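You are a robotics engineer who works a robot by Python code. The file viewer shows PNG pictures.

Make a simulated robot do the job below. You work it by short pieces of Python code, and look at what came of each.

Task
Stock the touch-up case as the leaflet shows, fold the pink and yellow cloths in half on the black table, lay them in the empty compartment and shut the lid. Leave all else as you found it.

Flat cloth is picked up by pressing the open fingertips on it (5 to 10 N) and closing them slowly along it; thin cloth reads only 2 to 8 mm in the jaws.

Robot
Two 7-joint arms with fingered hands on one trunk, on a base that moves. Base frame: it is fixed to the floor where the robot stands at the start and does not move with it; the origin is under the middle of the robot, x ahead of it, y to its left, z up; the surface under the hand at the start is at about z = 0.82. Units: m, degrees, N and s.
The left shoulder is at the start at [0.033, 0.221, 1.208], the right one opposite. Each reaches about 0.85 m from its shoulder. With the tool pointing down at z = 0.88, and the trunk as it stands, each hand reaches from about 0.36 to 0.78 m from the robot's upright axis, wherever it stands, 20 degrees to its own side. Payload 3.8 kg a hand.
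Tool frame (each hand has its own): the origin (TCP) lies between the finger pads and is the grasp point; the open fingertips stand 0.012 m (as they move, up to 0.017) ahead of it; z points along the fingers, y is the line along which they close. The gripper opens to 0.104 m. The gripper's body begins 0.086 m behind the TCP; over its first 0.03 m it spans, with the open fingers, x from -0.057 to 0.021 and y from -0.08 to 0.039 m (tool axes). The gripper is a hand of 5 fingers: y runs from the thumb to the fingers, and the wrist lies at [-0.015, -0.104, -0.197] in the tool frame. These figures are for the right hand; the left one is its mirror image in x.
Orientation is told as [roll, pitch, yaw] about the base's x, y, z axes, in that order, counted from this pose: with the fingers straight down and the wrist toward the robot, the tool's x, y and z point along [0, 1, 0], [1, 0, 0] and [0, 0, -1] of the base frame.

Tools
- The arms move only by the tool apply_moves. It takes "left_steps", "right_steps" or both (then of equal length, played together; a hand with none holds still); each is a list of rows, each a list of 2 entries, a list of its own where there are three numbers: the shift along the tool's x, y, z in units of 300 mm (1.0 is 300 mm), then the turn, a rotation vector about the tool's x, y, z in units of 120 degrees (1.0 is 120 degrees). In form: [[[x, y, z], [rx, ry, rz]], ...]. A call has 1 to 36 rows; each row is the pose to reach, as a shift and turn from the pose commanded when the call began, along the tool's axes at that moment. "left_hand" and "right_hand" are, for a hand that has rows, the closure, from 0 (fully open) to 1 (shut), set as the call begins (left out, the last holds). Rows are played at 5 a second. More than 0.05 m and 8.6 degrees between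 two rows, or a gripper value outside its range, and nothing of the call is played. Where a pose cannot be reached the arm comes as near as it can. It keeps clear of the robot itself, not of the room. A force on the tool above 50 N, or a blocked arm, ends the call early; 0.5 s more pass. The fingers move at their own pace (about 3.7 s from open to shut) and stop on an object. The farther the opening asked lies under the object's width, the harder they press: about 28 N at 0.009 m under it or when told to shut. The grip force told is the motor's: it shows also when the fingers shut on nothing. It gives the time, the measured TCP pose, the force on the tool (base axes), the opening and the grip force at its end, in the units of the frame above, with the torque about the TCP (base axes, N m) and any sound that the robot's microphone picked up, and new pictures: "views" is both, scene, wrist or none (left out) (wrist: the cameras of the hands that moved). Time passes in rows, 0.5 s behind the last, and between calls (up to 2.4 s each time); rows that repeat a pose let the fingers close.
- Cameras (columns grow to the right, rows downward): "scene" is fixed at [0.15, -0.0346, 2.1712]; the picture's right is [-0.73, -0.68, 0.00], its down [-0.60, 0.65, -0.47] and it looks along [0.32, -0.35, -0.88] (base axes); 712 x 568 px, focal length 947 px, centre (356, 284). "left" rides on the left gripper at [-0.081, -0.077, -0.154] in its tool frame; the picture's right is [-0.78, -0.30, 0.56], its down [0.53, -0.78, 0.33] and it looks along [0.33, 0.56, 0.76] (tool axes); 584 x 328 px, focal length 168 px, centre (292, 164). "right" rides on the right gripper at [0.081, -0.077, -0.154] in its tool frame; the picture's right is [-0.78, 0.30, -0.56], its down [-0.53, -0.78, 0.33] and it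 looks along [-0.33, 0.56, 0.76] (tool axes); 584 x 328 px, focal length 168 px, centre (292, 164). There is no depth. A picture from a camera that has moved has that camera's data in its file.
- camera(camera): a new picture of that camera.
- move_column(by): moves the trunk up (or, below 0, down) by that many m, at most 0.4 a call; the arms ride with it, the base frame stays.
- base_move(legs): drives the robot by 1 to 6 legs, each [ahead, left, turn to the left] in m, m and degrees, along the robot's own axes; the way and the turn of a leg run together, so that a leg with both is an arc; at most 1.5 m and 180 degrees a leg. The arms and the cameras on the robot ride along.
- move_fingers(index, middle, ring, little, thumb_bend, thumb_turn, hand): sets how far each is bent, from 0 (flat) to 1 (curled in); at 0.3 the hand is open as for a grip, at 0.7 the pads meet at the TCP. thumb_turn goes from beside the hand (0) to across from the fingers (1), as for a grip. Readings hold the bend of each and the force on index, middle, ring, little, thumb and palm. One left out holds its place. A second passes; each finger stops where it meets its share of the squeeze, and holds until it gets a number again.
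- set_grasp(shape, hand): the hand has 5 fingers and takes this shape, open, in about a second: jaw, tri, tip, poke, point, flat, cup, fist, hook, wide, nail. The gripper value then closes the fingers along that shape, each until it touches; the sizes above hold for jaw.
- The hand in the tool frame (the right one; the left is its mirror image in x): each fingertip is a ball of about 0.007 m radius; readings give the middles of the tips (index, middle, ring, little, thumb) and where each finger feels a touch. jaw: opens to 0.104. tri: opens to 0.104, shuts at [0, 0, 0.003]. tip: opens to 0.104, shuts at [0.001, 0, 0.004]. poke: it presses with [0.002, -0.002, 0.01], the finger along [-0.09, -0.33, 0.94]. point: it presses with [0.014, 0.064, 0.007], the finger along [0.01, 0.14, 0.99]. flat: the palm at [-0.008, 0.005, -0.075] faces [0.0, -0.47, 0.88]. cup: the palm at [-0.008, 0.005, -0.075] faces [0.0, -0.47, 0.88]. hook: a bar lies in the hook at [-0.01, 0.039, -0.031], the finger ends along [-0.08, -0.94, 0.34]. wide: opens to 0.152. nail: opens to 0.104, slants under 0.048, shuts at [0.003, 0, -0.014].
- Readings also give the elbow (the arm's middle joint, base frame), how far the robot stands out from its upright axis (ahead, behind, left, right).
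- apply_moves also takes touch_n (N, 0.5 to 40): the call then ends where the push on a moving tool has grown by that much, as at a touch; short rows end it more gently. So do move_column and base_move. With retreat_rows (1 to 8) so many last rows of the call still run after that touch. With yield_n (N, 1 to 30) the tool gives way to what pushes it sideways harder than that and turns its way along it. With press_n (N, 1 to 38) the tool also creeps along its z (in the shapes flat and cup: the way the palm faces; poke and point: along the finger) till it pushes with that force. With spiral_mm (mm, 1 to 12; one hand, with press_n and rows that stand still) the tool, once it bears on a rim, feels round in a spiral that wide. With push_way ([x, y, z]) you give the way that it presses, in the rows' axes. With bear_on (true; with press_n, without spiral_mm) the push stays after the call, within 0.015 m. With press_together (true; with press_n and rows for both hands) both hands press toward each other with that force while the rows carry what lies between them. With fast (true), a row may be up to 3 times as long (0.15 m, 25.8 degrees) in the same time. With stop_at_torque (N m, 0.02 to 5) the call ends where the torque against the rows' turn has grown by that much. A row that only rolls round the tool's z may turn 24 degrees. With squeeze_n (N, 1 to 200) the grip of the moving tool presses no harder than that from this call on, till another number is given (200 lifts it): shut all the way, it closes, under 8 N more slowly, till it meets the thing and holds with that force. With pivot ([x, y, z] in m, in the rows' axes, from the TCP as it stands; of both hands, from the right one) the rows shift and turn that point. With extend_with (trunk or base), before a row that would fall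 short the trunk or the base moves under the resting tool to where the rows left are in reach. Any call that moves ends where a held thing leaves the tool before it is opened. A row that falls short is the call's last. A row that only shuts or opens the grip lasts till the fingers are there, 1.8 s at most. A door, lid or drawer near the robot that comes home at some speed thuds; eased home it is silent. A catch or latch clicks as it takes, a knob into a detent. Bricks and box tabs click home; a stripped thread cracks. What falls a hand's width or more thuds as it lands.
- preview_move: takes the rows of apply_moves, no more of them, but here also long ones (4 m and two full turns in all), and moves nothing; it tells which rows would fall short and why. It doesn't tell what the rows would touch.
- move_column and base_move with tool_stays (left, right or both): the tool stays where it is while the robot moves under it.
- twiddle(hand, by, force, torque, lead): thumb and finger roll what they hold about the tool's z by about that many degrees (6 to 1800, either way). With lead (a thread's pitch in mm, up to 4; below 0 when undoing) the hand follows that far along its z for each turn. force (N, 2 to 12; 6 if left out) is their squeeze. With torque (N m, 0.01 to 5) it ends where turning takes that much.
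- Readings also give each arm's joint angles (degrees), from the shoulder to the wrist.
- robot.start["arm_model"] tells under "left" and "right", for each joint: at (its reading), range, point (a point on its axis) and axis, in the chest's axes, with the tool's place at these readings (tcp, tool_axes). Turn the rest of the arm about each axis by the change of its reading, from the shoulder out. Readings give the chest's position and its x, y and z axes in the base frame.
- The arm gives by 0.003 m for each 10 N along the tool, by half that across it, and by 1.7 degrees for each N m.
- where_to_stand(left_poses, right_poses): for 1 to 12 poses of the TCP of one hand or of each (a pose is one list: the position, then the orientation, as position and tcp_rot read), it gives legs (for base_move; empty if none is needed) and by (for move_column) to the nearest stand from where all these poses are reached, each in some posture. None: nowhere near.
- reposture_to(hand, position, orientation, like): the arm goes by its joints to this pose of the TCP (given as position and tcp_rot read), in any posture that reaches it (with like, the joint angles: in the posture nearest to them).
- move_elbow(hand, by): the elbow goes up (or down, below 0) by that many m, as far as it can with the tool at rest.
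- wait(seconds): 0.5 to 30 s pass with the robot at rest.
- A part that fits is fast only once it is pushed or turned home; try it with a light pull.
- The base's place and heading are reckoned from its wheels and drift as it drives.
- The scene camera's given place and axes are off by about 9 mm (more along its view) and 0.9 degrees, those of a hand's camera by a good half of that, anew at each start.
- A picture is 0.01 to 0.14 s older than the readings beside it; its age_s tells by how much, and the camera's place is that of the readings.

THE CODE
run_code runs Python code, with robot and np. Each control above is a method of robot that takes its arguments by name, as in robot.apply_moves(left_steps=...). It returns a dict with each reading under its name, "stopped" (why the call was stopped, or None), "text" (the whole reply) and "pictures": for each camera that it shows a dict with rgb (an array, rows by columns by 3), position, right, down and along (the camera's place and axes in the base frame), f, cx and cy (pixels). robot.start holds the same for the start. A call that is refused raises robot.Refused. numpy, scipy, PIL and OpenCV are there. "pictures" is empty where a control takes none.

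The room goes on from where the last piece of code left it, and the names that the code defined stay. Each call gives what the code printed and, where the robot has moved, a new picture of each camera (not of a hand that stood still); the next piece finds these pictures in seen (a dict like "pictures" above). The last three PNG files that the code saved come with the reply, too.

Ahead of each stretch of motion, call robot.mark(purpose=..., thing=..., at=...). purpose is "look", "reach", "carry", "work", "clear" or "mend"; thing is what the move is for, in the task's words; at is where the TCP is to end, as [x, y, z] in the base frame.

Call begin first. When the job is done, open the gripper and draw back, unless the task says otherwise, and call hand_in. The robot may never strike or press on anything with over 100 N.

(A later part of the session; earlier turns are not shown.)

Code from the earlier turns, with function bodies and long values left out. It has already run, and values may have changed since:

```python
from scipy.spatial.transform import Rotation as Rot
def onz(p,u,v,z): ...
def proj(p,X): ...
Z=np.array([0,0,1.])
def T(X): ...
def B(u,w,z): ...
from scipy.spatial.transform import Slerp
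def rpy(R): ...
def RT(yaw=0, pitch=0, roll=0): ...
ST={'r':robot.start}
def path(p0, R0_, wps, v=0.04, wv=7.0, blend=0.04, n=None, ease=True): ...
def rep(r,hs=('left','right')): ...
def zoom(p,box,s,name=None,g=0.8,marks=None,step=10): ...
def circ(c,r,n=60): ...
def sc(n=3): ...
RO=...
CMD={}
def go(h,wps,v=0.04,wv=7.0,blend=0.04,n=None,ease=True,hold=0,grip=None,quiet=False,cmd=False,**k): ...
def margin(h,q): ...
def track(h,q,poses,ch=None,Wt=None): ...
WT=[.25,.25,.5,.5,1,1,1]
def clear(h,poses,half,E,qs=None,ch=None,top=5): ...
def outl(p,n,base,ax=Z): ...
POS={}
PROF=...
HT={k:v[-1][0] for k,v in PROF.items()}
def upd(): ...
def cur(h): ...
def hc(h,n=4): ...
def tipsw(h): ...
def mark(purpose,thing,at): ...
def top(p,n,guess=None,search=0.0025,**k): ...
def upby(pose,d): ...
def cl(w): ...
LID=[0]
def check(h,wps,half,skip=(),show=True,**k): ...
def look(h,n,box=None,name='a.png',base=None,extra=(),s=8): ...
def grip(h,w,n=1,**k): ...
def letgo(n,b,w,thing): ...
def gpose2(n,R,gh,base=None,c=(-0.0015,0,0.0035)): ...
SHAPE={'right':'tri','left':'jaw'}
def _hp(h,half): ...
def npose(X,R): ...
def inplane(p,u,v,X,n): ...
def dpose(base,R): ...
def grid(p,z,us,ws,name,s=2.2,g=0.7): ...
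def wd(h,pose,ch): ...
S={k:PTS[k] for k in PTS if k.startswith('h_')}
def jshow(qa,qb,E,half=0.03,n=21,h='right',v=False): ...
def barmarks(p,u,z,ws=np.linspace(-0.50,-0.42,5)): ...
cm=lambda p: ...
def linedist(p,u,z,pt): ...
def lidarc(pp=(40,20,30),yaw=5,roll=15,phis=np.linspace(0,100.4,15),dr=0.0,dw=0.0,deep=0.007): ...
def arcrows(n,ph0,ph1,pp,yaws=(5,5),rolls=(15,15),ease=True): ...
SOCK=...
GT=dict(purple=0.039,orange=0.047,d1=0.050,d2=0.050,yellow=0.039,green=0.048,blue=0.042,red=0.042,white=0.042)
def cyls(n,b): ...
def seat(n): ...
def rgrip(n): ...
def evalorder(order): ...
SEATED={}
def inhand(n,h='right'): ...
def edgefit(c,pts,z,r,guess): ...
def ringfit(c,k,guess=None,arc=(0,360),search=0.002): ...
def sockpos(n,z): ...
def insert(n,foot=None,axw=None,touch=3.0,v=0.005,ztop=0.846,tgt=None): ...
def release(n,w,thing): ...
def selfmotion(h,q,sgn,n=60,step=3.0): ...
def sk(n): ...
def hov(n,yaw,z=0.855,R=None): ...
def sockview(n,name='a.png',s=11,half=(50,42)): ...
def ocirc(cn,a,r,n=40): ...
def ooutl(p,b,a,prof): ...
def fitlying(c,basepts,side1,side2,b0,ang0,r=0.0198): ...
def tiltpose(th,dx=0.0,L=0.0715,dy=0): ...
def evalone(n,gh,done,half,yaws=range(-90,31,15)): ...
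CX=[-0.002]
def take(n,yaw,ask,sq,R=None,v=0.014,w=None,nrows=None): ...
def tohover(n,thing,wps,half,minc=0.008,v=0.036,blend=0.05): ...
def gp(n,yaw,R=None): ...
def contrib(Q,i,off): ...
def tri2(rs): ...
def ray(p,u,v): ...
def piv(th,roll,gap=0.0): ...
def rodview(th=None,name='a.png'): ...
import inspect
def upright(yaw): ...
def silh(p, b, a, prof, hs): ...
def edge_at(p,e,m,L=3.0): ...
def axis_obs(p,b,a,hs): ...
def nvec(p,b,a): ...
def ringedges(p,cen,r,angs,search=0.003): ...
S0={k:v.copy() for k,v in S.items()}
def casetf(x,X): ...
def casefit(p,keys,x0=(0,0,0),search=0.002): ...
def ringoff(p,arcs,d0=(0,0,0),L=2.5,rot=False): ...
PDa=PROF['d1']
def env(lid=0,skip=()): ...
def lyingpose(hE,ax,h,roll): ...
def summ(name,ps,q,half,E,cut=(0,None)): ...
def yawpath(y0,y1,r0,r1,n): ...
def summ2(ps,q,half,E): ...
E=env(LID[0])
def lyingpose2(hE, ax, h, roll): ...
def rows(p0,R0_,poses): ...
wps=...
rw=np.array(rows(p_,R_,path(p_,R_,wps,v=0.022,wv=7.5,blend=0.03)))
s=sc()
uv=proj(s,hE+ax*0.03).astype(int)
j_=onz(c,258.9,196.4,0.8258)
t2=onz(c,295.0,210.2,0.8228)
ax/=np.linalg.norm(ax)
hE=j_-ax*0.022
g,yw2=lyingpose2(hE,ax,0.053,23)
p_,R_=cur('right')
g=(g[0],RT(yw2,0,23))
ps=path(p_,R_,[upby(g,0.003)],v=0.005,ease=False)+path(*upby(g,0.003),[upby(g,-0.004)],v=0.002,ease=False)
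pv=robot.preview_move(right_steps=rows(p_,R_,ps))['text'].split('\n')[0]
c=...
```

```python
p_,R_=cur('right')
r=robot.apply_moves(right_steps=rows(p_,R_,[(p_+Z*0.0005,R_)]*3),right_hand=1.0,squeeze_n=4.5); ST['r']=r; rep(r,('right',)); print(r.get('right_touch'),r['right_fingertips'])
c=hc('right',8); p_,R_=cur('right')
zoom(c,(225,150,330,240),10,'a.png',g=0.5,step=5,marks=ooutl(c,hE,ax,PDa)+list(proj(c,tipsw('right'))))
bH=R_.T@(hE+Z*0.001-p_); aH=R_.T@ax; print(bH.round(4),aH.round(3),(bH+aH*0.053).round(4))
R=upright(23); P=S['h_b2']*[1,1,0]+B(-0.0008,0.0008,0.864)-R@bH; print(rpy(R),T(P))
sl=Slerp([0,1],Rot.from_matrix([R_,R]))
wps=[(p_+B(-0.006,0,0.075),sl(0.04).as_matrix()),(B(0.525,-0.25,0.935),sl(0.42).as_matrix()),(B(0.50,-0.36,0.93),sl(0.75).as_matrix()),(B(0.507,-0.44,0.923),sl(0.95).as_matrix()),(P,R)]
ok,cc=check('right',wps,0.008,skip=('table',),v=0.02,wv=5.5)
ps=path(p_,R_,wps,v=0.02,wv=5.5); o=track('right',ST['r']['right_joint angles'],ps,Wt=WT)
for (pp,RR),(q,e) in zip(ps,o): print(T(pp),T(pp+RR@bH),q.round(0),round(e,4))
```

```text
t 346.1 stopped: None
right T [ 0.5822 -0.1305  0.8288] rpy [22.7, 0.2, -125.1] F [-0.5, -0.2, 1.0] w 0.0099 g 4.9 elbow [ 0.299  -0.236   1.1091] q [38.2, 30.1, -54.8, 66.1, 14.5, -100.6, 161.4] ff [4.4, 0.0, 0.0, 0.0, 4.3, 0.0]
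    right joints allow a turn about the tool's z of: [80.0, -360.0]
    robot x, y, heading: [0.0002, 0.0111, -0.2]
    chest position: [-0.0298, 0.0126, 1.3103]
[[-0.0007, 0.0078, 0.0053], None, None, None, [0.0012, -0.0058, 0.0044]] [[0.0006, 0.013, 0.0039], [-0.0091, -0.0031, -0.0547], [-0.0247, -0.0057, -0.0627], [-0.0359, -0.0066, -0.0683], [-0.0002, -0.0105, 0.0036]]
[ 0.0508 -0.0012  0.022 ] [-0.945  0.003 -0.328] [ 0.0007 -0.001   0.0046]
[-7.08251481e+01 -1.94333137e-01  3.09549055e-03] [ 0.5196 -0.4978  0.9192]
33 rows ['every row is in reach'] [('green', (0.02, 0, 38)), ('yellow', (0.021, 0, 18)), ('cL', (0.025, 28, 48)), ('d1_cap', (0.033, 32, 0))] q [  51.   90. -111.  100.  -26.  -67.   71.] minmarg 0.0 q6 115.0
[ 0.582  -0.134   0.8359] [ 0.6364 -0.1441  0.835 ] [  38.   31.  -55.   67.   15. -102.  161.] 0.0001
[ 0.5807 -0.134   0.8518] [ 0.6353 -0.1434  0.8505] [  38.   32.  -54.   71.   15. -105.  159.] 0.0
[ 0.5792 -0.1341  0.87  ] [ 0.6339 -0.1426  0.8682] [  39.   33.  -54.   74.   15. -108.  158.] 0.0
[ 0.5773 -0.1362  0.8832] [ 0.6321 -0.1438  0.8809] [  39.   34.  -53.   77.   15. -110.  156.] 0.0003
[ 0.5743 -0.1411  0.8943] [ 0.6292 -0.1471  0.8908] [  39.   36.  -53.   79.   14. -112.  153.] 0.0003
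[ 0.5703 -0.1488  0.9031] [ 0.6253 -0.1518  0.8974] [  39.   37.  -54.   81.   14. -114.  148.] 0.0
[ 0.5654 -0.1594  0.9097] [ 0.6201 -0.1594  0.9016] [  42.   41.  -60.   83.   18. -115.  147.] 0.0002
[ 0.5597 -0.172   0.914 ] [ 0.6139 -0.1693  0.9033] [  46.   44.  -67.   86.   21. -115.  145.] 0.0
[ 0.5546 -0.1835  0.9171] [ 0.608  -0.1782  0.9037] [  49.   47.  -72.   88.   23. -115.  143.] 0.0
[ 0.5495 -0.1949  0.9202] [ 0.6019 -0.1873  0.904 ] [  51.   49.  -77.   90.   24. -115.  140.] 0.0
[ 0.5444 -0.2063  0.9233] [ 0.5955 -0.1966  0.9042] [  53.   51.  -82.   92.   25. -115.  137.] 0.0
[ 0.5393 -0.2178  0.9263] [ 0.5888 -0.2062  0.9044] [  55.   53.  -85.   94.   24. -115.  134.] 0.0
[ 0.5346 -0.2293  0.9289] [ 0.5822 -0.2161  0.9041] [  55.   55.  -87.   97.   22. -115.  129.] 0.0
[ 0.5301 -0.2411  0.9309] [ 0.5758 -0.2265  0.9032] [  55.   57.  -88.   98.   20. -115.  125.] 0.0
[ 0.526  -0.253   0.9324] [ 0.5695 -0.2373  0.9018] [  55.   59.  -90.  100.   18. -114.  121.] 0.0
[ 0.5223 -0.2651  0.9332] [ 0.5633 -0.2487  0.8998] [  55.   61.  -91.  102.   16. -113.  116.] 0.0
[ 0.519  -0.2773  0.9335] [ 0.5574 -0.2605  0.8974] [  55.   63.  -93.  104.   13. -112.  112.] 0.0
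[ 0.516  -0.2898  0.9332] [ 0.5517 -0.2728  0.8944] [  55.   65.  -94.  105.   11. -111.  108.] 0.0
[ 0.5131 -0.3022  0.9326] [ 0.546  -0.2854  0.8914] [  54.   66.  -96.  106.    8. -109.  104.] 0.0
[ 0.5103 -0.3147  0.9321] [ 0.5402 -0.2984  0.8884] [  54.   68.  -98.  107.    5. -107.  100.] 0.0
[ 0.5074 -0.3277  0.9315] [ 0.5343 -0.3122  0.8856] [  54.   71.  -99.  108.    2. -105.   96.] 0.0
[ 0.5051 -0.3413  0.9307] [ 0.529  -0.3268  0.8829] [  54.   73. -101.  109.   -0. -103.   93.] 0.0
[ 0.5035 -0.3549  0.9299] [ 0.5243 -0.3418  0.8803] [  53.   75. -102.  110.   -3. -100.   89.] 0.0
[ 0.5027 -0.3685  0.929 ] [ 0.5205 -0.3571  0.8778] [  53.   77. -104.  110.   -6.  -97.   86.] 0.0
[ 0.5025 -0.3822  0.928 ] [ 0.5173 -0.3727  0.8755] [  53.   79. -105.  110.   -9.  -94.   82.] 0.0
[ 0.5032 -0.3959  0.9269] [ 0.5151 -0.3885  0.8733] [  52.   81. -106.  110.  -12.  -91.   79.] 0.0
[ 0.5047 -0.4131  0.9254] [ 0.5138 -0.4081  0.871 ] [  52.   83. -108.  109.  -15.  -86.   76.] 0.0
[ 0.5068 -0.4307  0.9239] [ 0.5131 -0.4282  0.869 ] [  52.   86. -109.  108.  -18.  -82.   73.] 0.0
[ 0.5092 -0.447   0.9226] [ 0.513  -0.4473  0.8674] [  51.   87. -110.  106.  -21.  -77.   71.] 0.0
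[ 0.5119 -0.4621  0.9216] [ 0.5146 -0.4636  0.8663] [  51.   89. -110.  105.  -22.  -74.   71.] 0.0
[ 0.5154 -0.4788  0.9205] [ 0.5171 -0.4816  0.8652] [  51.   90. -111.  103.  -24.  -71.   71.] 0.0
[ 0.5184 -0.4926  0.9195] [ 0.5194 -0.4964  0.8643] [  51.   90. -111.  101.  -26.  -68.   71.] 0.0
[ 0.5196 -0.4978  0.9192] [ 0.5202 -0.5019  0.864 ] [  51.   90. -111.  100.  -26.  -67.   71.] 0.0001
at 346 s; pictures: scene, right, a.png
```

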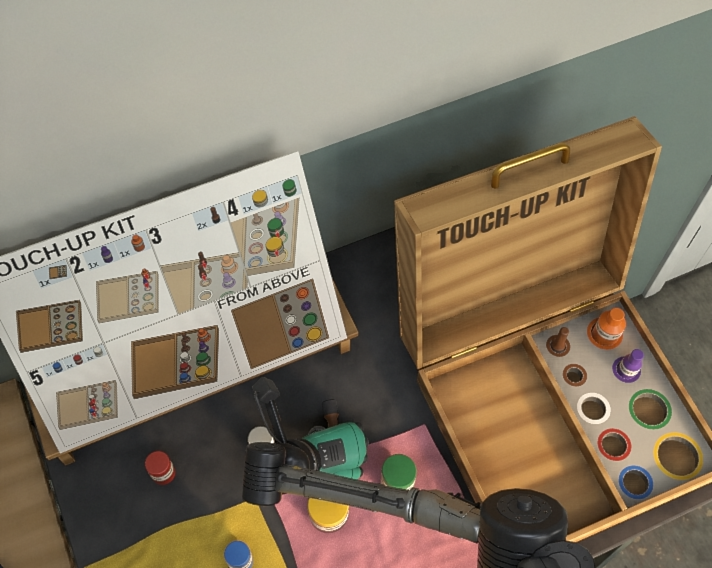

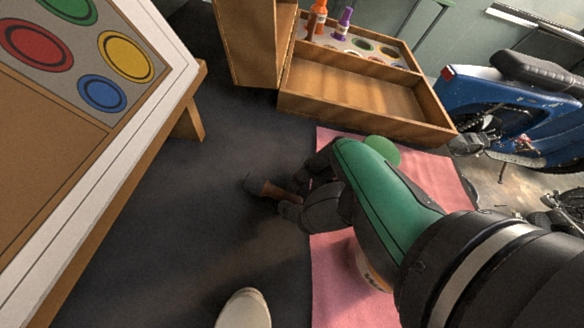

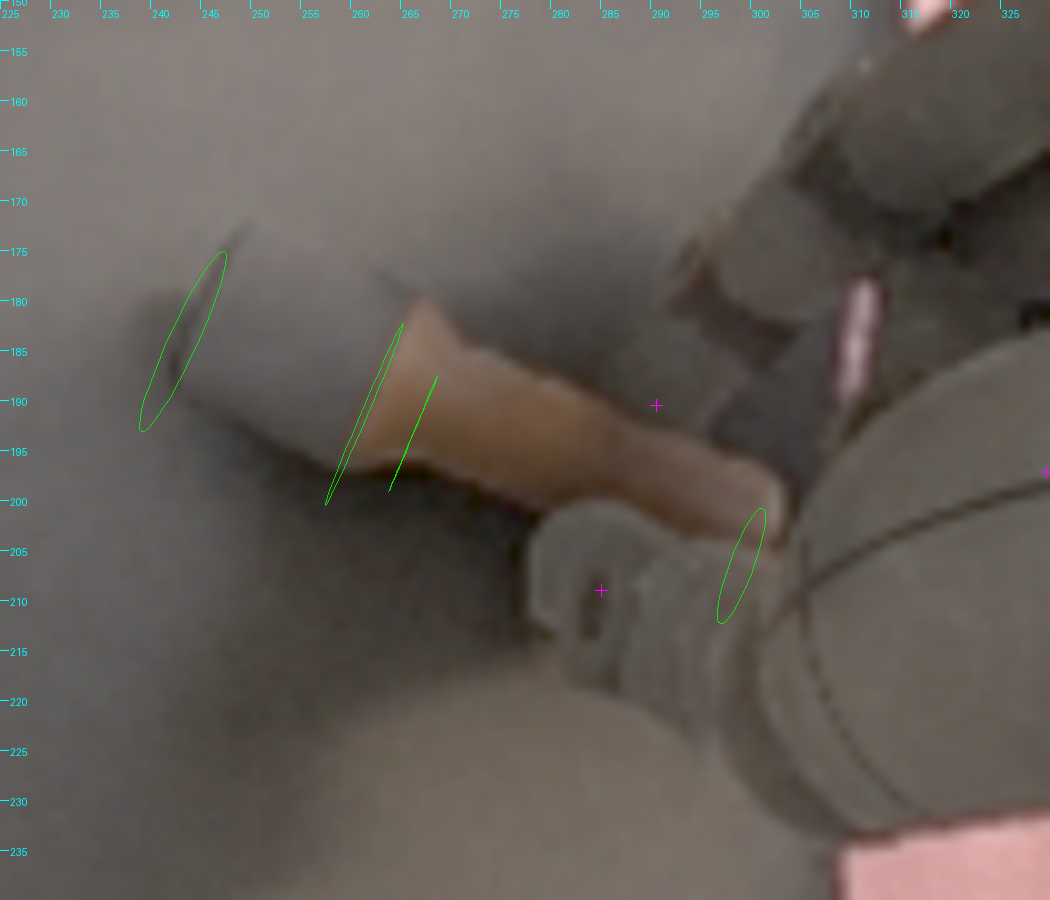

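```python
n1=nvec(c,hE,ax); sg=np.sign((proj(c,hE+n1*0.001)-proj(c,hE))[1])*-1
b2=hE+Z*0.001+sg*n1*0.0035+ax*0.001; a2=ax+sg*n1*0.02; a2/=np.linalg.norm(a2)
zoom(c,(225,150,330,240),10,'a.png',g=0.5,step=5,marks=ooutl(c,b2,a2,PDa))
bH=R_.T@(b2-p_); aH=R_.T@a2; print(bH.round(4),aH.round(3),(bH+aH*0.052).round(4))
R=upright(24); P=S['h_b2']*[1,1,0]+B(-0.0008,0.0008,0.864)-R@bH; print(rpy(R),T(P))
wps=[(p_+B(-0.006,0,0.07),RT(-95,0,23)),(B(0.53,-0.24,0.925),RT(-45,0,8)),(B(0.505,-0.36,0.928),RT(0,0,-32)),(B(0.507,-0.44,0.923),RT(20,0,-65)),(P,R)]
ok,cc=check('right',wps,0.008,skip=('table',),v=0.02,wv=6)
ps=path(p_,R_,wps,v=0.02,wv=6); o=track('right',ST['r']['right_joint angles'],ps,Wt=WT)
print([int(q[5]) for q,e in o],[round(float(T(pp+RR@bH)[2]),3) for pp,RR in ps])
if ok and len(ps)<=36 and cc[0][1][0]>0.012 and min(margin('right',q).min() for q,e in o)>3:
    mark('carry','second brown dauber',P-Z*0.038)
    r=go('right',wps,v=0.02,wv=6); print(r.get('right_touch'),r['right_fingertips'])
    c=hc('right',10); s=sc(10); p_,R_=cur('right'); b=p_+R_@bH; a=R_@aH; print(T(b),T(a))
    zoom(c,(190,140,330,250),8,'a.png',step=10,g=0.55,marks=ooutl(c,b,a,PDa)+[proj(c,circ(S[kk],RO[kk])) for kk in ('h_b1','h_b2','h_white')])
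    uv=proj(s,b+a*0.02).astype(int); zoom(s,(uv[0]-30,uv[1]-30,uv[0]+30,uv[1]+25),16,'b.png',step=5,g=0.6,marks=ooutl(s,b,a,PDa)+[proj(s,circ(S[kk],RO[kk])) for kk in ('h_b1','h_b2')])
```

```text
[0.0503 0.0021 0.0204] [-0.942  0.022 -0.335] [0.0013 0.0032 0.003 ]
[-70.40734925  -1.26122105   1.01549101] [ 0.5163 -0.5011  0.9182]
34 rows ['every row is in reach'] [('green', (0.019, 0, 38)), ('yellow', (0.021, 0, 18)), ('d1_cap', (0.034, 33, 0)), ('cL', (0.04, 30, 48))] q [ 11.  91. -73. 100. -28. -67.  74.] minmarg 9.0 q6 106.0
[-101, -103, -105, -106, -106, -104, -102, -99, -95, -91, -86, -81, -75, -74, -73, -72, -71, -70, -69, -68, -67, -66, -64, -65, -66, -67, -68, -69, -69, -70, -69, -68, -67, -66] [0.837, 0.853, 0.87, 0.883, 0.892, 0.899, 0.903, 0.905, 0.906, 0.907, 0.908, 0.909, 0.909, 0.908, 0.906, 0.903, 0.9, 0.897, 0.894, 0.891, 0.889, 0.886, 0.884, 0.881, 0.878, 0.876, 0.873, 0.871, 0.869, 0.868, 0.867, 0.866, 0.864, 0.864]
t 353.4 stopped: None
right T [ 0.5159 -0.4976  0.9178] rpy [-70.2, -1.5, 1.2] F [-1.2, -0.7, 0.4] w 0.0099 g 4.6 elbow [ 0.2161 -0.4524  1.2901] q [8.1, 91.3, -70.3, 99.9, -28.3, -66.9, 75.0] ff [4.2, 0.0, 0.0, 0.0, 4.3, 0.0]
    right joints allow a turn about the tool's z of: [160.0, -220.0]
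    robot x, y, heading: [0.0002, 0.0111, -0.2]
    chest position: [-0.0299, 0.0125, 1.3097]
[[0.0, 0.0079, 0.0044], None, None, None, [0.0002, -0.0047, 0.0037]] [[0.0006, 0.013, 0.0039], [-0.0087, -0.0033, -0.0561], [-0.0249, -0.0062, -0.0622], [-0.0376, -0.0063, -0.0676], [-0.0002, -0.0105, 0.0036]]
[ 0.5204 -0.5016  0.8636] [-0.0023 -0.005   1.    ]
at 353 s; pictures: scene, right, a.png, b.png
```

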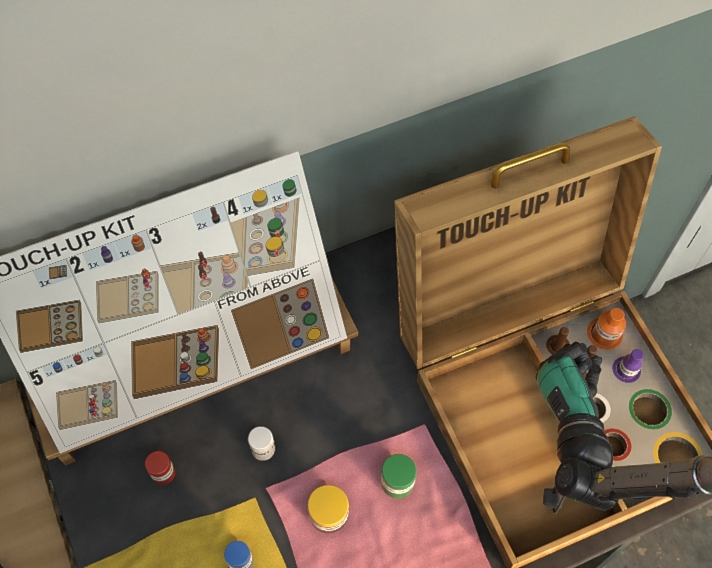

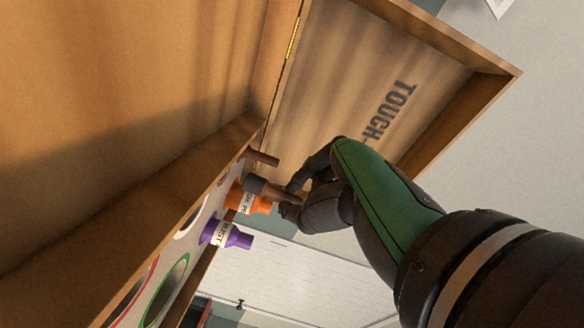

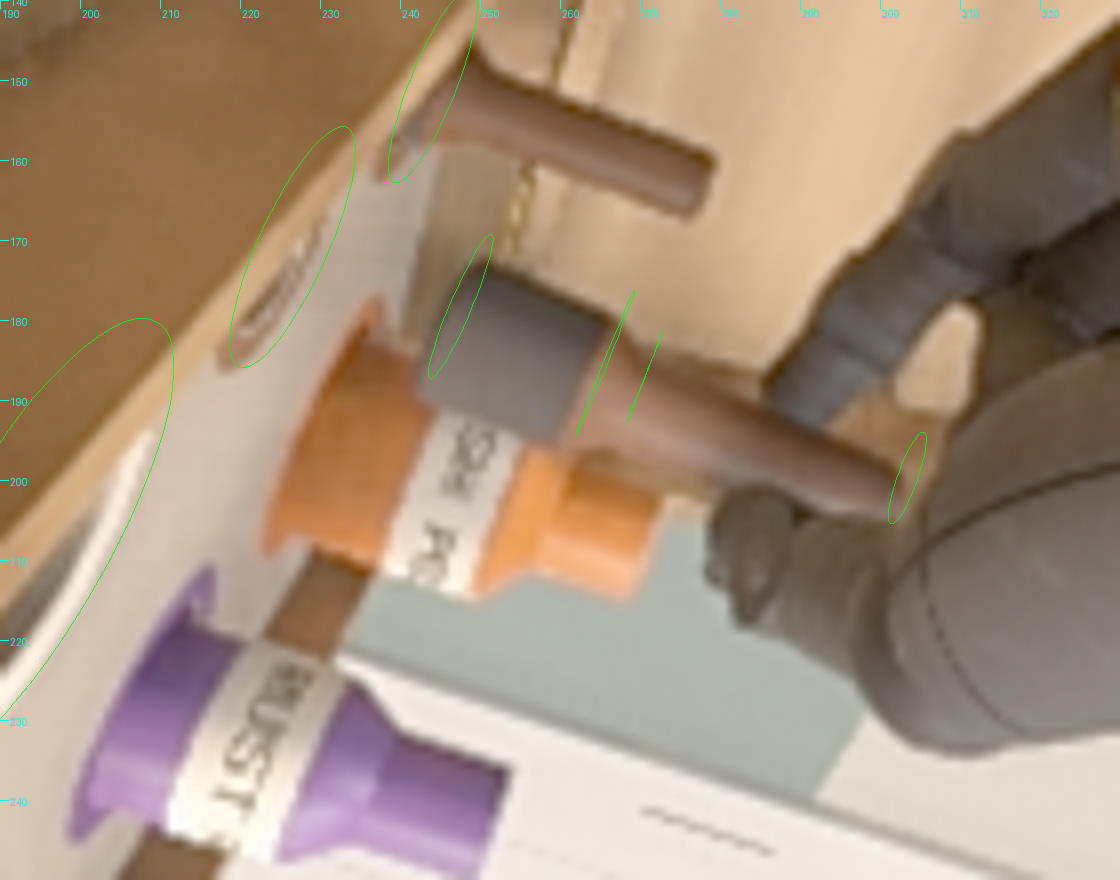

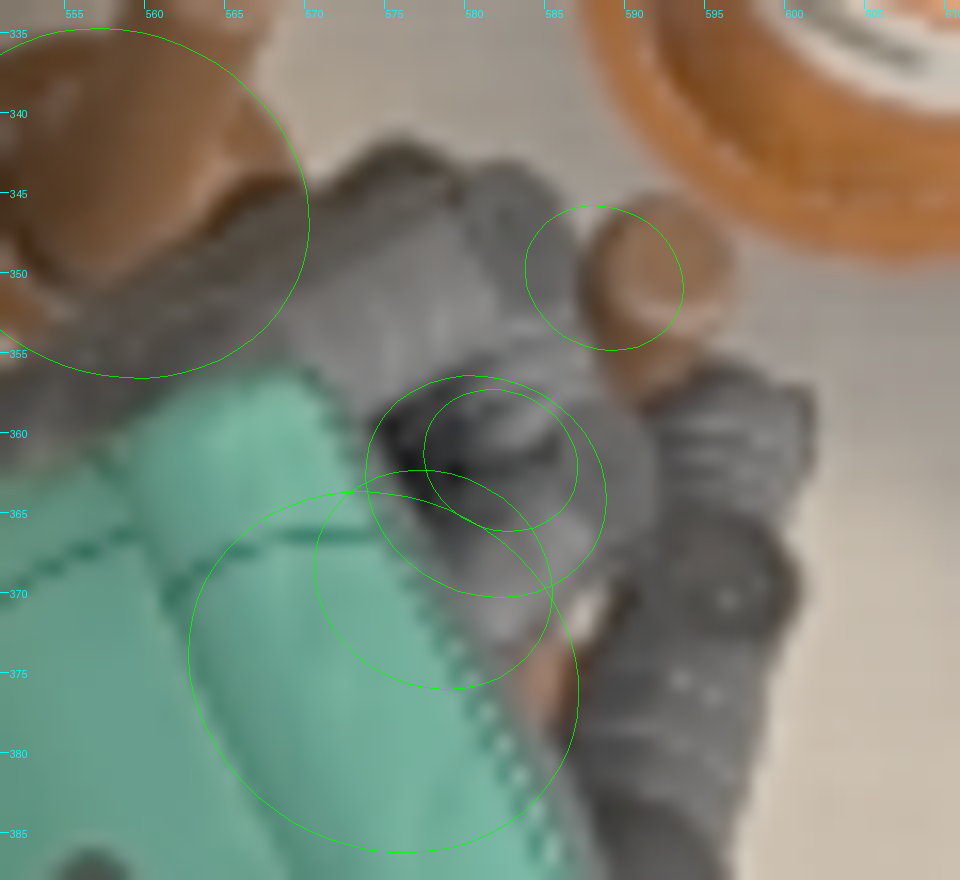

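```python
arcs=[('h_b2',(-150,-50)),('h_white',(-125,-40)),('h_purple',(40,240)),('h_orange',(45,230)),('h_green',(0,360)),('h_red',(-110,-40))]
d,e,sd=ringoff(c,arcs,(-0.001,0.001,-0.0005)); print(d,e,sd)
zoom(c,(90,130,310,328),5.5,'b.png',g=0.55,marks=[proj(c,circ(S[kk]+B(*d),RO[kk])) for kk in S if kk not in('h_blue','h_yellow')]+outl(c,'d1',POS['d1']+B(*d)))
n1=nvec(c,b,a); b2=b-n1*0.003-a*0.001; a2=a+n1*0.02; a2/=np.linalg.norm(a2)
ob=axis_obs(c,b2,a2,[0.004,0.007,0.010,0.013,0.016,0.019,0.032,0.035,0.04])
for x in ob: print(x[0],x[1].round(1),'dia %.4f off %.4f g %.0f'%x[2:])
zoom(c,(235,160,315,215),15,'a.png',g=0.5,step=5,marks=ooutl(c,b2,a2,PDa))
print(T(n1),T(b2-B(*d)),T(a2),T(b2+a2*0.069-B(*d)),T(onz(s,592.3,349.8,(b2+a2*0.068-B(*d))[2])),T(S['h_b2']))
```

```text
[-0.00262081  0.00188114 -0.00050107] 0.45837400726786437 [0.00040544 0.00066997 0.00021248]
0.004 [248.6 183. ] dia 0.0242 off -0.0015 g 18
0.007 [251.5 182.9] dia 0.0220 off -0.0004 g 38
0.01 [254.  183.9] dia 0.0214 off -0.0005 g 29
0.013 [256.4 185. ] dia 0.0214 off -0.0007 g 53
0.016 [258.8 186.1] dia 0.0216 off -0.0010 g 45
0.019 [261.2 187.2] dia 0.0219 off -0.0012 g 48
0.032 [272.1 190.5] dia 0.0163 off -0.0006 g 18
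0.035 [275.3 189.4] dia 0.0124 off 0.0018 g 19
0.04 [279.4 190.6] dia 0.0129 off 0.0021 g 18
[0.6708 0.7416 0.0053] [ 0.521  -0.5057  0.8631] [0.0111 0.0098 0.9999] [ 0.5218 -0.5051  0.9321] [ 0.5194 -0.5077  0.9311] [ 0.521  -0.5027  0.8389]
at 353 s; pictures: b.png, a.png
```

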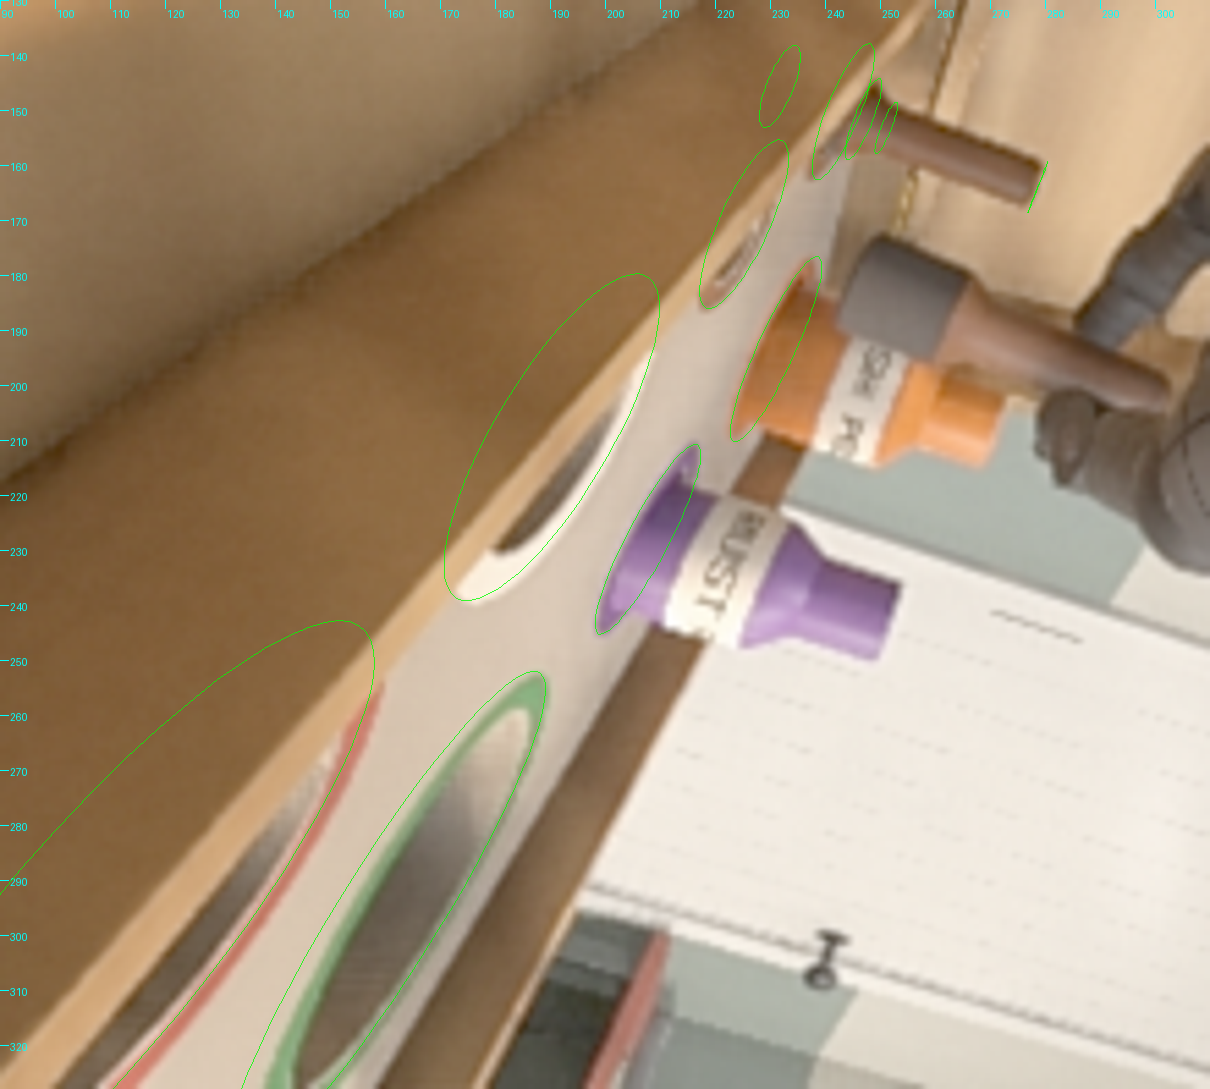

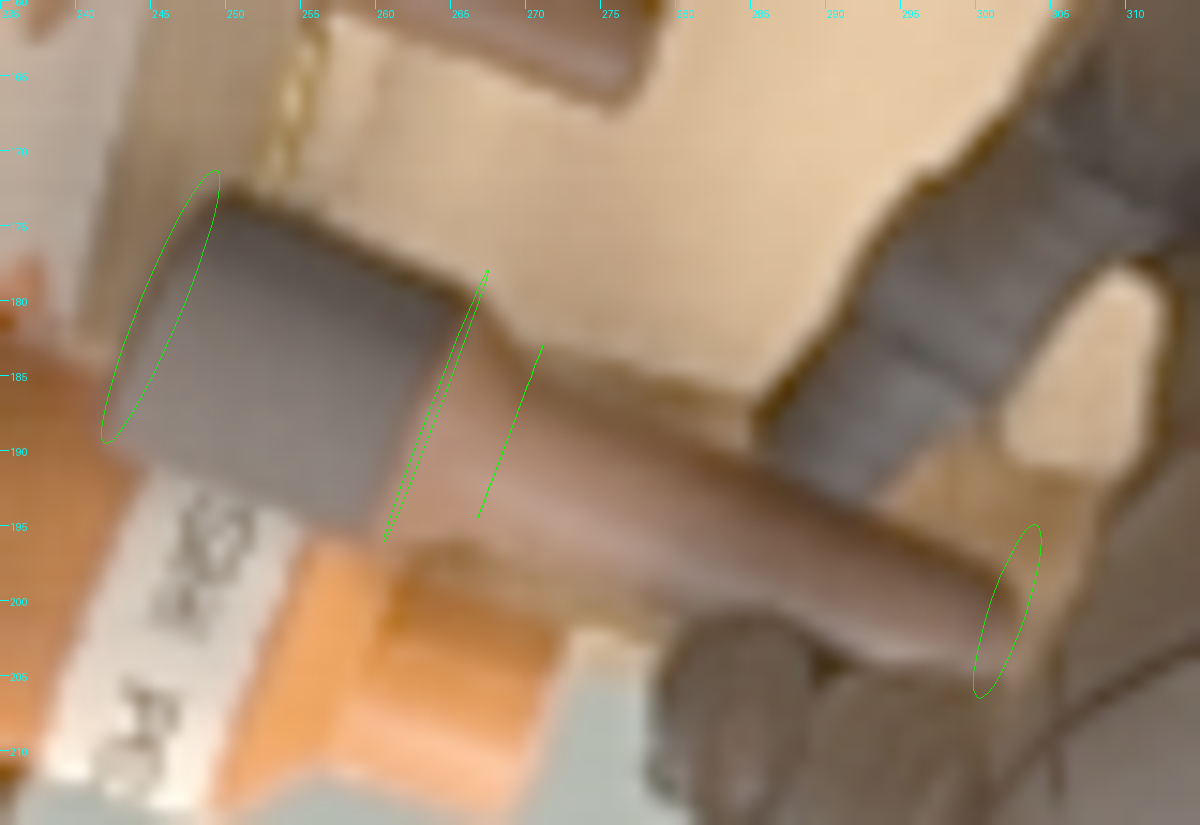

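```python
p_,R_=cur('right'); foot=B(0.5208,-0.5060,0.8631)+B(*d); aw=B(-0.019,-0.024,1); aw/=np.linalg.norm(aw)
bH=R_.T@(foot-p_); aH=R_.T@aw
Rn=Rot.from_rotvec(np.cross(aw,Z)).as_matrix()@R_; X=S['h_b2']*[1,1,0]+B(d[0],d[1],0)
pz=lambda z:(X+Z*(z+d[2])-Rn@bH,Rn)
ps=path(p_,R_,[pz(0.845)],v=0.005,wv=2,ease=False)+path(*pz(0.845),[pz(0.835)],v=0.0025,ease=False)+path(*pz(0.835),[pz(0.8245)],v=0.0035,ease=False)
cl_=clear('right',[pz(0.8245)],0.018,env(LID[0]),top=4); pv=robot.preview_move(right_steps=rows(p_,R_,ps))['text'].split('\n')[0]; print(len(ps),pv,cl_,rpy(Rn))
if 'every row' in pv and cl_[0][1][0]>0.004:
    r=robot.apply_moves(right_steps=rows(p_,R_,ps),touch_n=2.5); ST['r']=r; CMD['right']=cur('right'); rep(r,('right',)); print(r.get('right_touch'))
    c=hc('right'); s=sc(); p_,R_=cur('right'); b=p_+R_@bH; a=R_@aH; print(T(b),T(a))
    zoom(c,(200,140,330,250),8,'a.png',step=10,g=0.55,marks=ooutl(c,b,a,PDa))
    zoom(s,(550,335,620,400),13,'b.png',step=10,marks=outl(s,'d2',seat('d2'))+[proj(s,circ(S[kk],RO[kk])) for kk in ('h_b1','h_b2')])
```

```text
12 every row is in reach [('floor', (0.007, 0, 48)), ('table', (0.016, 0, 48)), ('d1_cap', (0.019, 0, 0)), ('div', (0.022, 0, 0))] [-7.10075277e+01  5.60053682e-02  1.21017668e+00]
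t 356.1 stopped: None
right T [ 0.5175 -0.4934  0.8785] rpy [-71.5, 0.1, 1.2] F [-1.0, -1.0, 0.0] w 0.0099 g 4.8 elbow [ 0.2183 -0.4451  1.2489] q [7.9, 83.3, -70.2, 92.2, -30.5, -66.9, 72.8] ff [4.2, 0.0, 0.1, 0.0, 4.3, 0.1]
    right joints allow a turn about the tool's z of: [140.0, -230.0]
    robot x, y, heading: [0.0002, 0.0111, -0.2]
    chest position: [-0.0299, 0.0125, 1.3097]
[[0.0008, 0.0079, 0.0058], None, None, None, [0.0008, -0.0062, 0.0037]]
[ 0.5189 -0.5017  0.8234] [-0.0028  0.0082  1.    ]
at 356 s; pictures: scene, right, a.png, b.png
```

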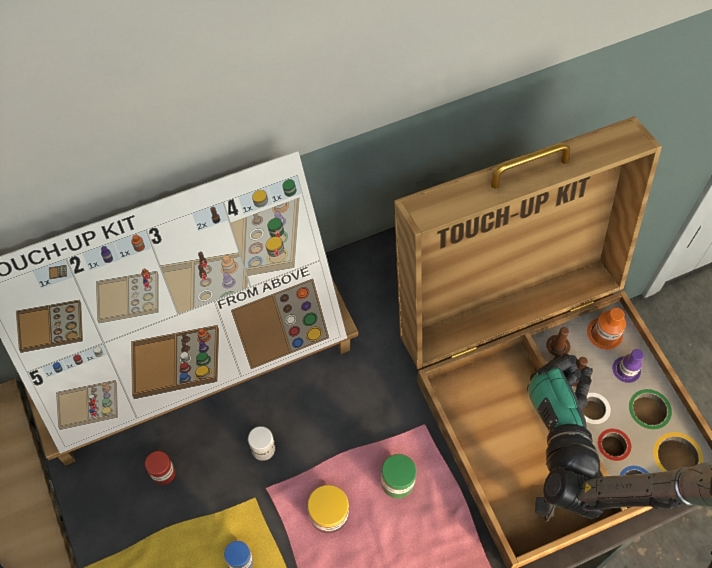

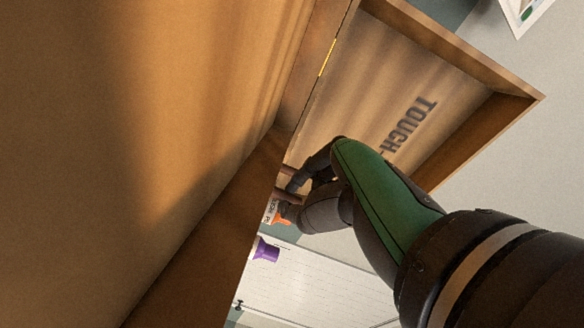

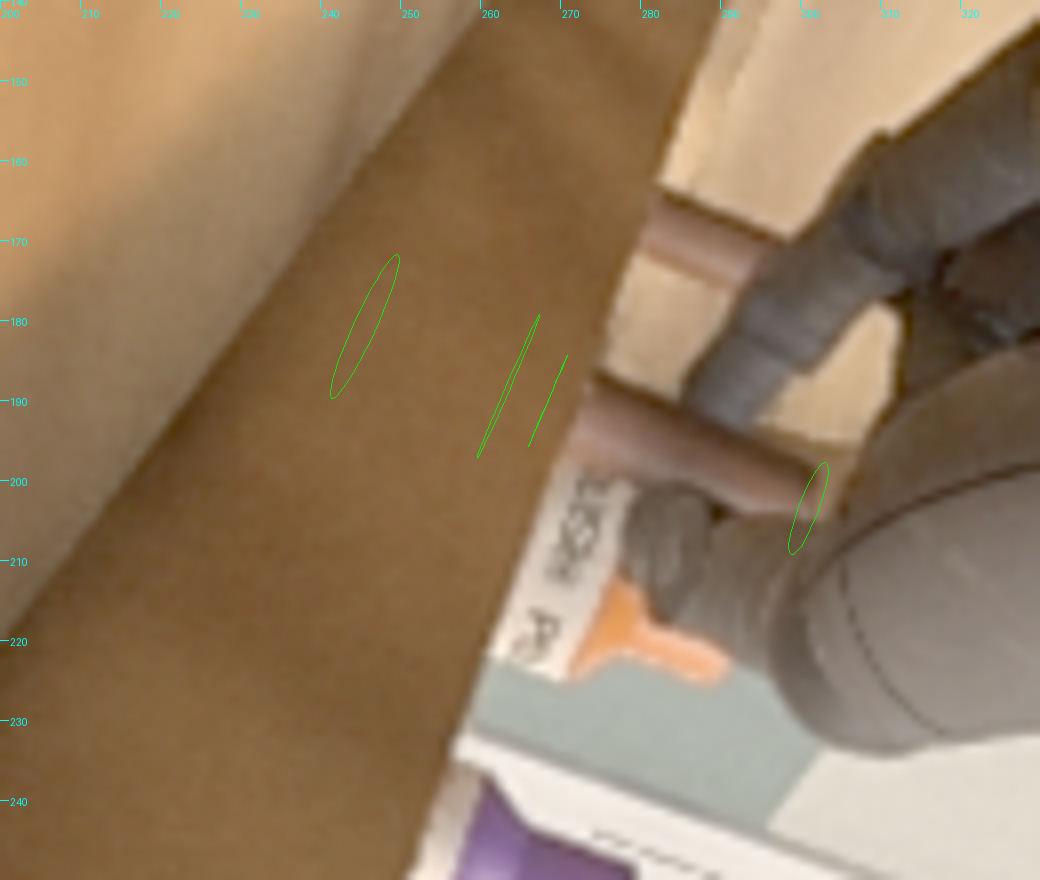

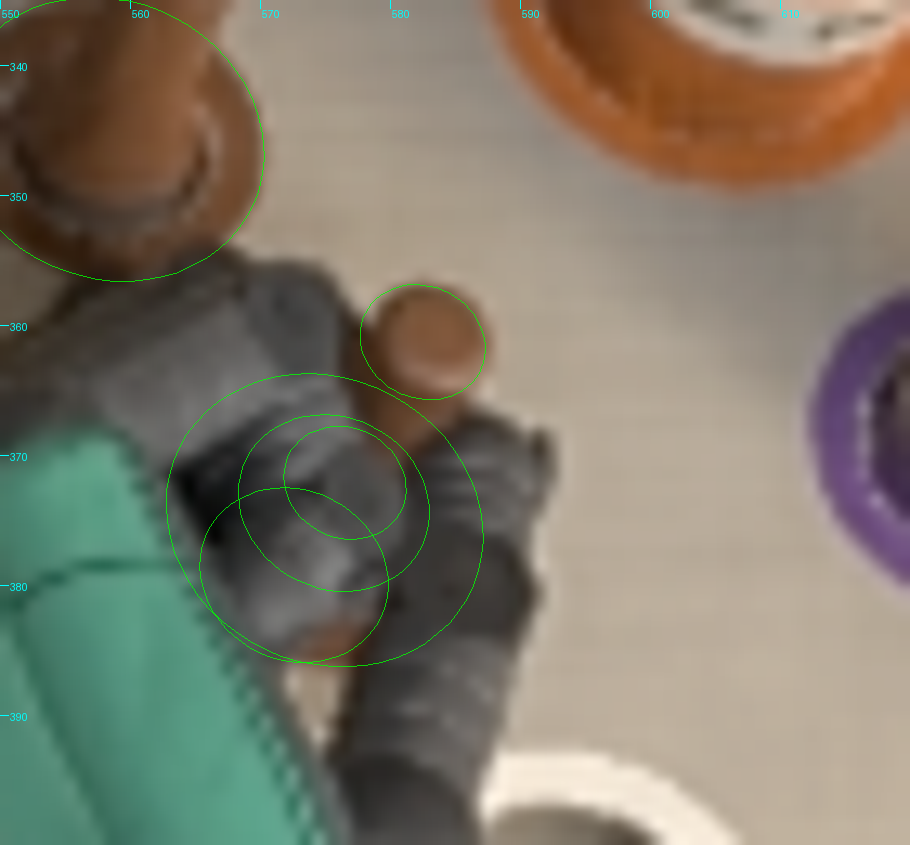

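```python
SEATED['d2']=True; POS['d2']=seat('d2'); upd()
p_,R_=cur('right'); mark('clear','second brown dauber',p_+B(-0.008,0.016,0.055))
r=grip('right',0.030)
s=sc(); zoom(s,(550,335,620,400),13,'b.png',step=10,marks=outl(s,'d2',seat('d2')))
for n in ('yellow','green','blue','red','white'):
    bb,rr,e=top(s,n); print(n,T(bb),T(bb-POS[n]),round(rr,4),PROF[n],HT[n])
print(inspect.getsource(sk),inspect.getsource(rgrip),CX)
SHAPE['right']='jaw'; sv={k:v.copy() for k,v in POS.items()}
OPEN={'yellow':0.065,'green':0.060,'blue':0.044,'red':0.044,'white':0.044}
def evalseq(order,yaws=(-45,-60,-75,-90)):
    for n in order:
        out=[]
        for y in yaws:
            g=gpose2(n,RT(y),GT[n],base=S0[SOCK[n]]*[1,1,0]+Z*0.8237,c=(CX[0],0.001,0.0035))
            out.append((y,[(k,v[0]) for k,v in clear('right',[g],OPEN[n]/2,env(100.4,(n,)),top=2)]))
        print(n,out); POS[n]=seat(n); upd()
    POS.update({k:v.copy() for k,v in sv.items()}); upd()
evalseq(['yellow','green','blue','red','white']); print(); evalseq(['green','yellow','white','red','blue'])
SHAPE['right']='tip'
```

```text
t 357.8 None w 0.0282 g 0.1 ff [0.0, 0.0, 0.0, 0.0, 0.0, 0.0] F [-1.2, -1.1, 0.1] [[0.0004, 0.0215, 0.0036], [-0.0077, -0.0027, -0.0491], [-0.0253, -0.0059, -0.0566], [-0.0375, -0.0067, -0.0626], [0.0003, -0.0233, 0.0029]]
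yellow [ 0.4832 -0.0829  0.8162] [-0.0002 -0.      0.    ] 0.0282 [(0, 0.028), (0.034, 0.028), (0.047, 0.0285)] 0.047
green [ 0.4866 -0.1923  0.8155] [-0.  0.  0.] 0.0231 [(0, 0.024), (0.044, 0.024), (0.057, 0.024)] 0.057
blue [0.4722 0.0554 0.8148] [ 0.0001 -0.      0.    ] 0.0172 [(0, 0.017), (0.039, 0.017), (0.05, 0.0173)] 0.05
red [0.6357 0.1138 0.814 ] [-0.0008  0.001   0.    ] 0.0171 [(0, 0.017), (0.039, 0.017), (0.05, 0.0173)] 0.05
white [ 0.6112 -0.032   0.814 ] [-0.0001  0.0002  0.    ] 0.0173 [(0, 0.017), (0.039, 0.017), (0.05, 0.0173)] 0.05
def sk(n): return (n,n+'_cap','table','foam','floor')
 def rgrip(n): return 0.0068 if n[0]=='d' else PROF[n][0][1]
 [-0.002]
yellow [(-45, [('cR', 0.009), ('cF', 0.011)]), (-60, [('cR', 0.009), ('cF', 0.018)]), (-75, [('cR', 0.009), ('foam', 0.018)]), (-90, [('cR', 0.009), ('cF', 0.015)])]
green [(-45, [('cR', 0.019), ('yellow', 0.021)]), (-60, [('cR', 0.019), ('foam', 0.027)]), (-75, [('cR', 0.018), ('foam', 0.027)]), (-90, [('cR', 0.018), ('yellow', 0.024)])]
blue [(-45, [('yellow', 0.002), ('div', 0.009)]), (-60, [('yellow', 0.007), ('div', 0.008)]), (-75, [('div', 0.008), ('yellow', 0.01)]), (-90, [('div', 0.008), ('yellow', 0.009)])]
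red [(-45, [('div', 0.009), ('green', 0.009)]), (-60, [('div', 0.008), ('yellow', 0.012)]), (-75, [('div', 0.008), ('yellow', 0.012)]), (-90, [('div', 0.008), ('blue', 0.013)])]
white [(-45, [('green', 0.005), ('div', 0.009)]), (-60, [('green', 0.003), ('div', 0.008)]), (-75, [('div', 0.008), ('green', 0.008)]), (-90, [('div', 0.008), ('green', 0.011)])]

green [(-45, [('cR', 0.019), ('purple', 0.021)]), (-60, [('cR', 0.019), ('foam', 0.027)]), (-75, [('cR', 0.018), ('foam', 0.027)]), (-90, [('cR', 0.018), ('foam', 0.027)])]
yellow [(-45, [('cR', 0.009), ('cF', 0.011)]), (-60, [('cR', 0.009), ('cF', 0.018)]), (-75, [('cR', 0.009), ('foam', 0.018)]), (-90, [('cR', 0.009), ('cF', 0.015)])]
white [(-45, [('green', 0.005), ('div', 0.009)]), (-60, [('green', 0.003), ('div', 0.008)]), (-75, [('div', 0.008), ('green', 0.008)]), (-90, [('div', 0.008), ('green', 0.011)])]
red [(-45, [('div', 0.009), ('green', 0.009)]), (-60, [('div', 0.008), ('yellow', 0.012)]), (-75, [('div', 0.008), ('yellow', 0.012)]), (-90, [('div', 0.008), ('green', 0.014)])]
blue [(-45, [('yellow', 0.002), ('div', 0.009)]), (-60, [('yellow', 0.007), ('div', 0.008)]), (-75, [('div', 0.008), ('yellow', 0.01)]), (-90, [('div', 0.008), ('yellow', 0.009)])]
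at 358 s; pictures: scene, right, b.png
```

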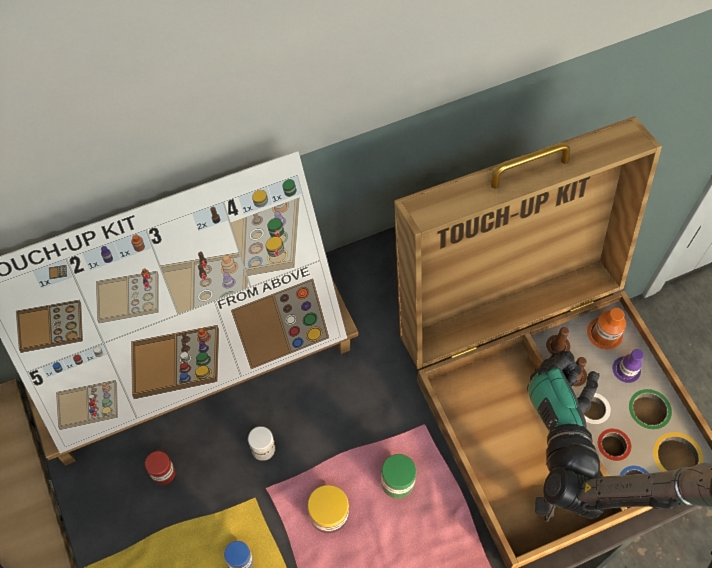

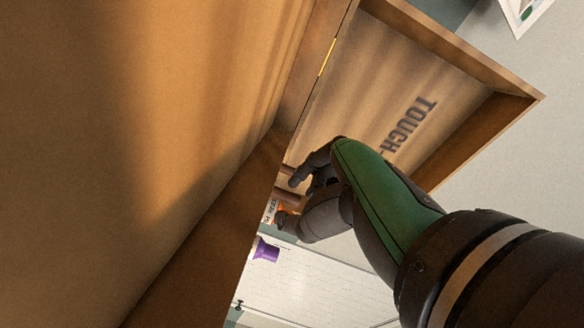

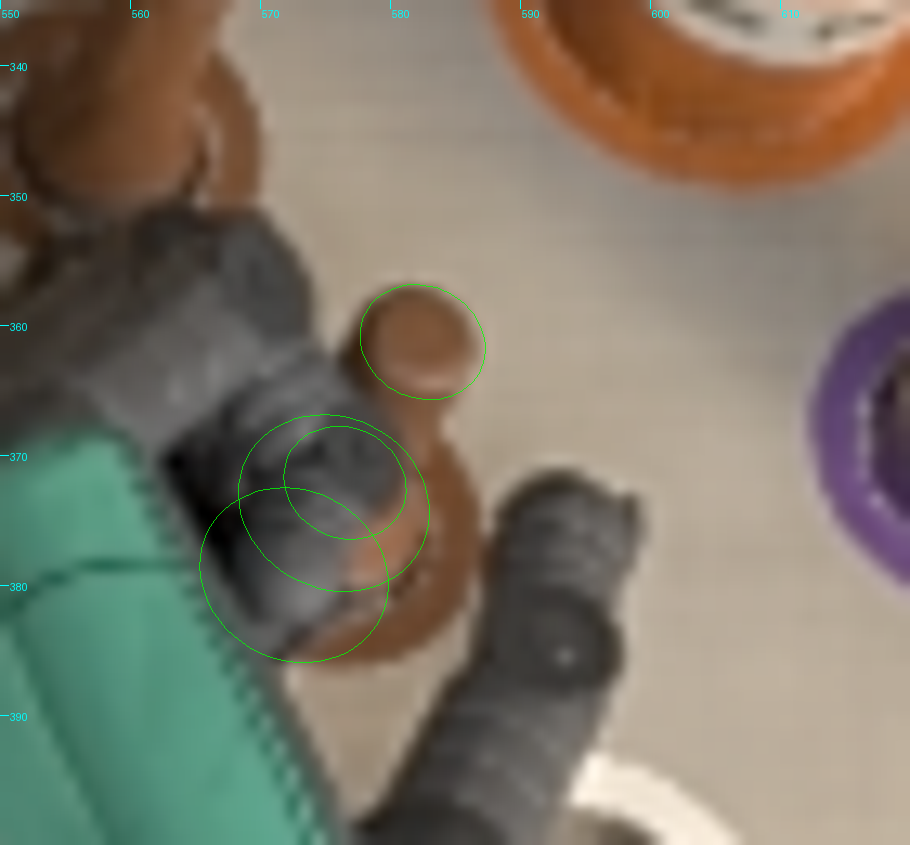

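```python
POS['red']=POS['red']+B(-0.0008,0.001,0); upd()
SHAPE['right']='jaw'; g=gp('yellow',-25); print(clear('right',[g],0.04,env(100.4,sk('yellow')),top=3),clear('right',[upby(g,0.05)],0.052,env(100.4),top=3)); SHAPE['right']='tip'
p_,R_=cur('right'); sl=Slerp([0,1],Rot.from_matrix([R_,g[1]]))
wps=[(p_+B(-0.008,0.016,0.055),R_),(B(0.49,-0.32,0.965),sl(0.45).as_matrix()),(B(0.483,-0.14,0.94),sl(0.9).as_matrix()),upby(g,0.048)]
ok,cc=check('right',wps,0.016,v=0.036,blend=0.035)
if ok:
    mark('reach','yellow tin',g[0])
    r=go('right',wps,v=0.036,blend=0.035)
    r=robot.set_grasp(shape='jaw',hand='right'); ST['r']=r; SHAPE['right']='jaw'; rep(r,('right',))
    c=look('right','yellow',s=7); bb,rr,e=top(c,'yellow',search=0.004); print(T(bb-POS['yellow']),rr,e)
    s=sc(); zoom(s,(530,295,700,500),5,'b.png',step=10,marks=outl(s,'d2',seat('d2'))+outl(s,'d1',seat('d1')))
```

```text
[('green', (0.025, 0, 18)), ('white', (0.079, 0, 1)), ('blue', (0.094, 0, 24))] [('yellow', (0.045, 0, 0)), ('green', (0.053, 0, 18)), ('table', (0.084, 0, 24))]
17 rows ['every row is in reach'] [('d2_cap', (0.008, 0, 0)), ('floor', (0.017, 0, 48)), ('d1_cap', (0.023, 0, 0)), ('table', (0.026, 0, 48))] q [ 25.  53. -51. 115.  14. -93.  98.] minmarg 18.0 q6 93.0
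t 361.7 stopped: None
right T [ 0.4834 -0.0768  0.9097] rpy [0.1, 0.3, -48.3] F [0.0, -0.3, 0.1] w 0.0282 g 0.1 elbow [ 0.2719 -0.354   1.1481] q [28.4, 54.4, -54.7, 115.4, 16.5, -92.4, 100.0] ff [0.0, 0.0, 0.1, 0.0, 0.0, 0.0]
    right joints allow a turn about the tool's z of: [80.0, -80.0]
    robot x, y, heading: [0.0002, 0.0111, -0.2]
    chest position: [-0.0297, 0.0126, 1.3095]
t 362.6 stopped: None
right T [ 0.483  -0.077   0.9099] rpy [0.3, 0.3, -48.2] F [0.1, -0.4, 0.3] w 0.0955 g 0.0 elbow [ 0.2714 -0.3551  1.1491] q [28.2, 54.6, -54.6, 115.6, 16.5, -92.1, 100.2] ff [0.1, 0.0, 0.1, 0.0, 0.0, 0.0]
    robot x, y, heading: [0.0002, 0.0111, -0.2]
    chest position: [-0.0298, 0.0125, 1.3095]
[-0.0012 -0.0011  0.    ] 0.027946226703591936 0.0003618345317162458
at 363 s; pictures: scene, right, a.png, b.png
```

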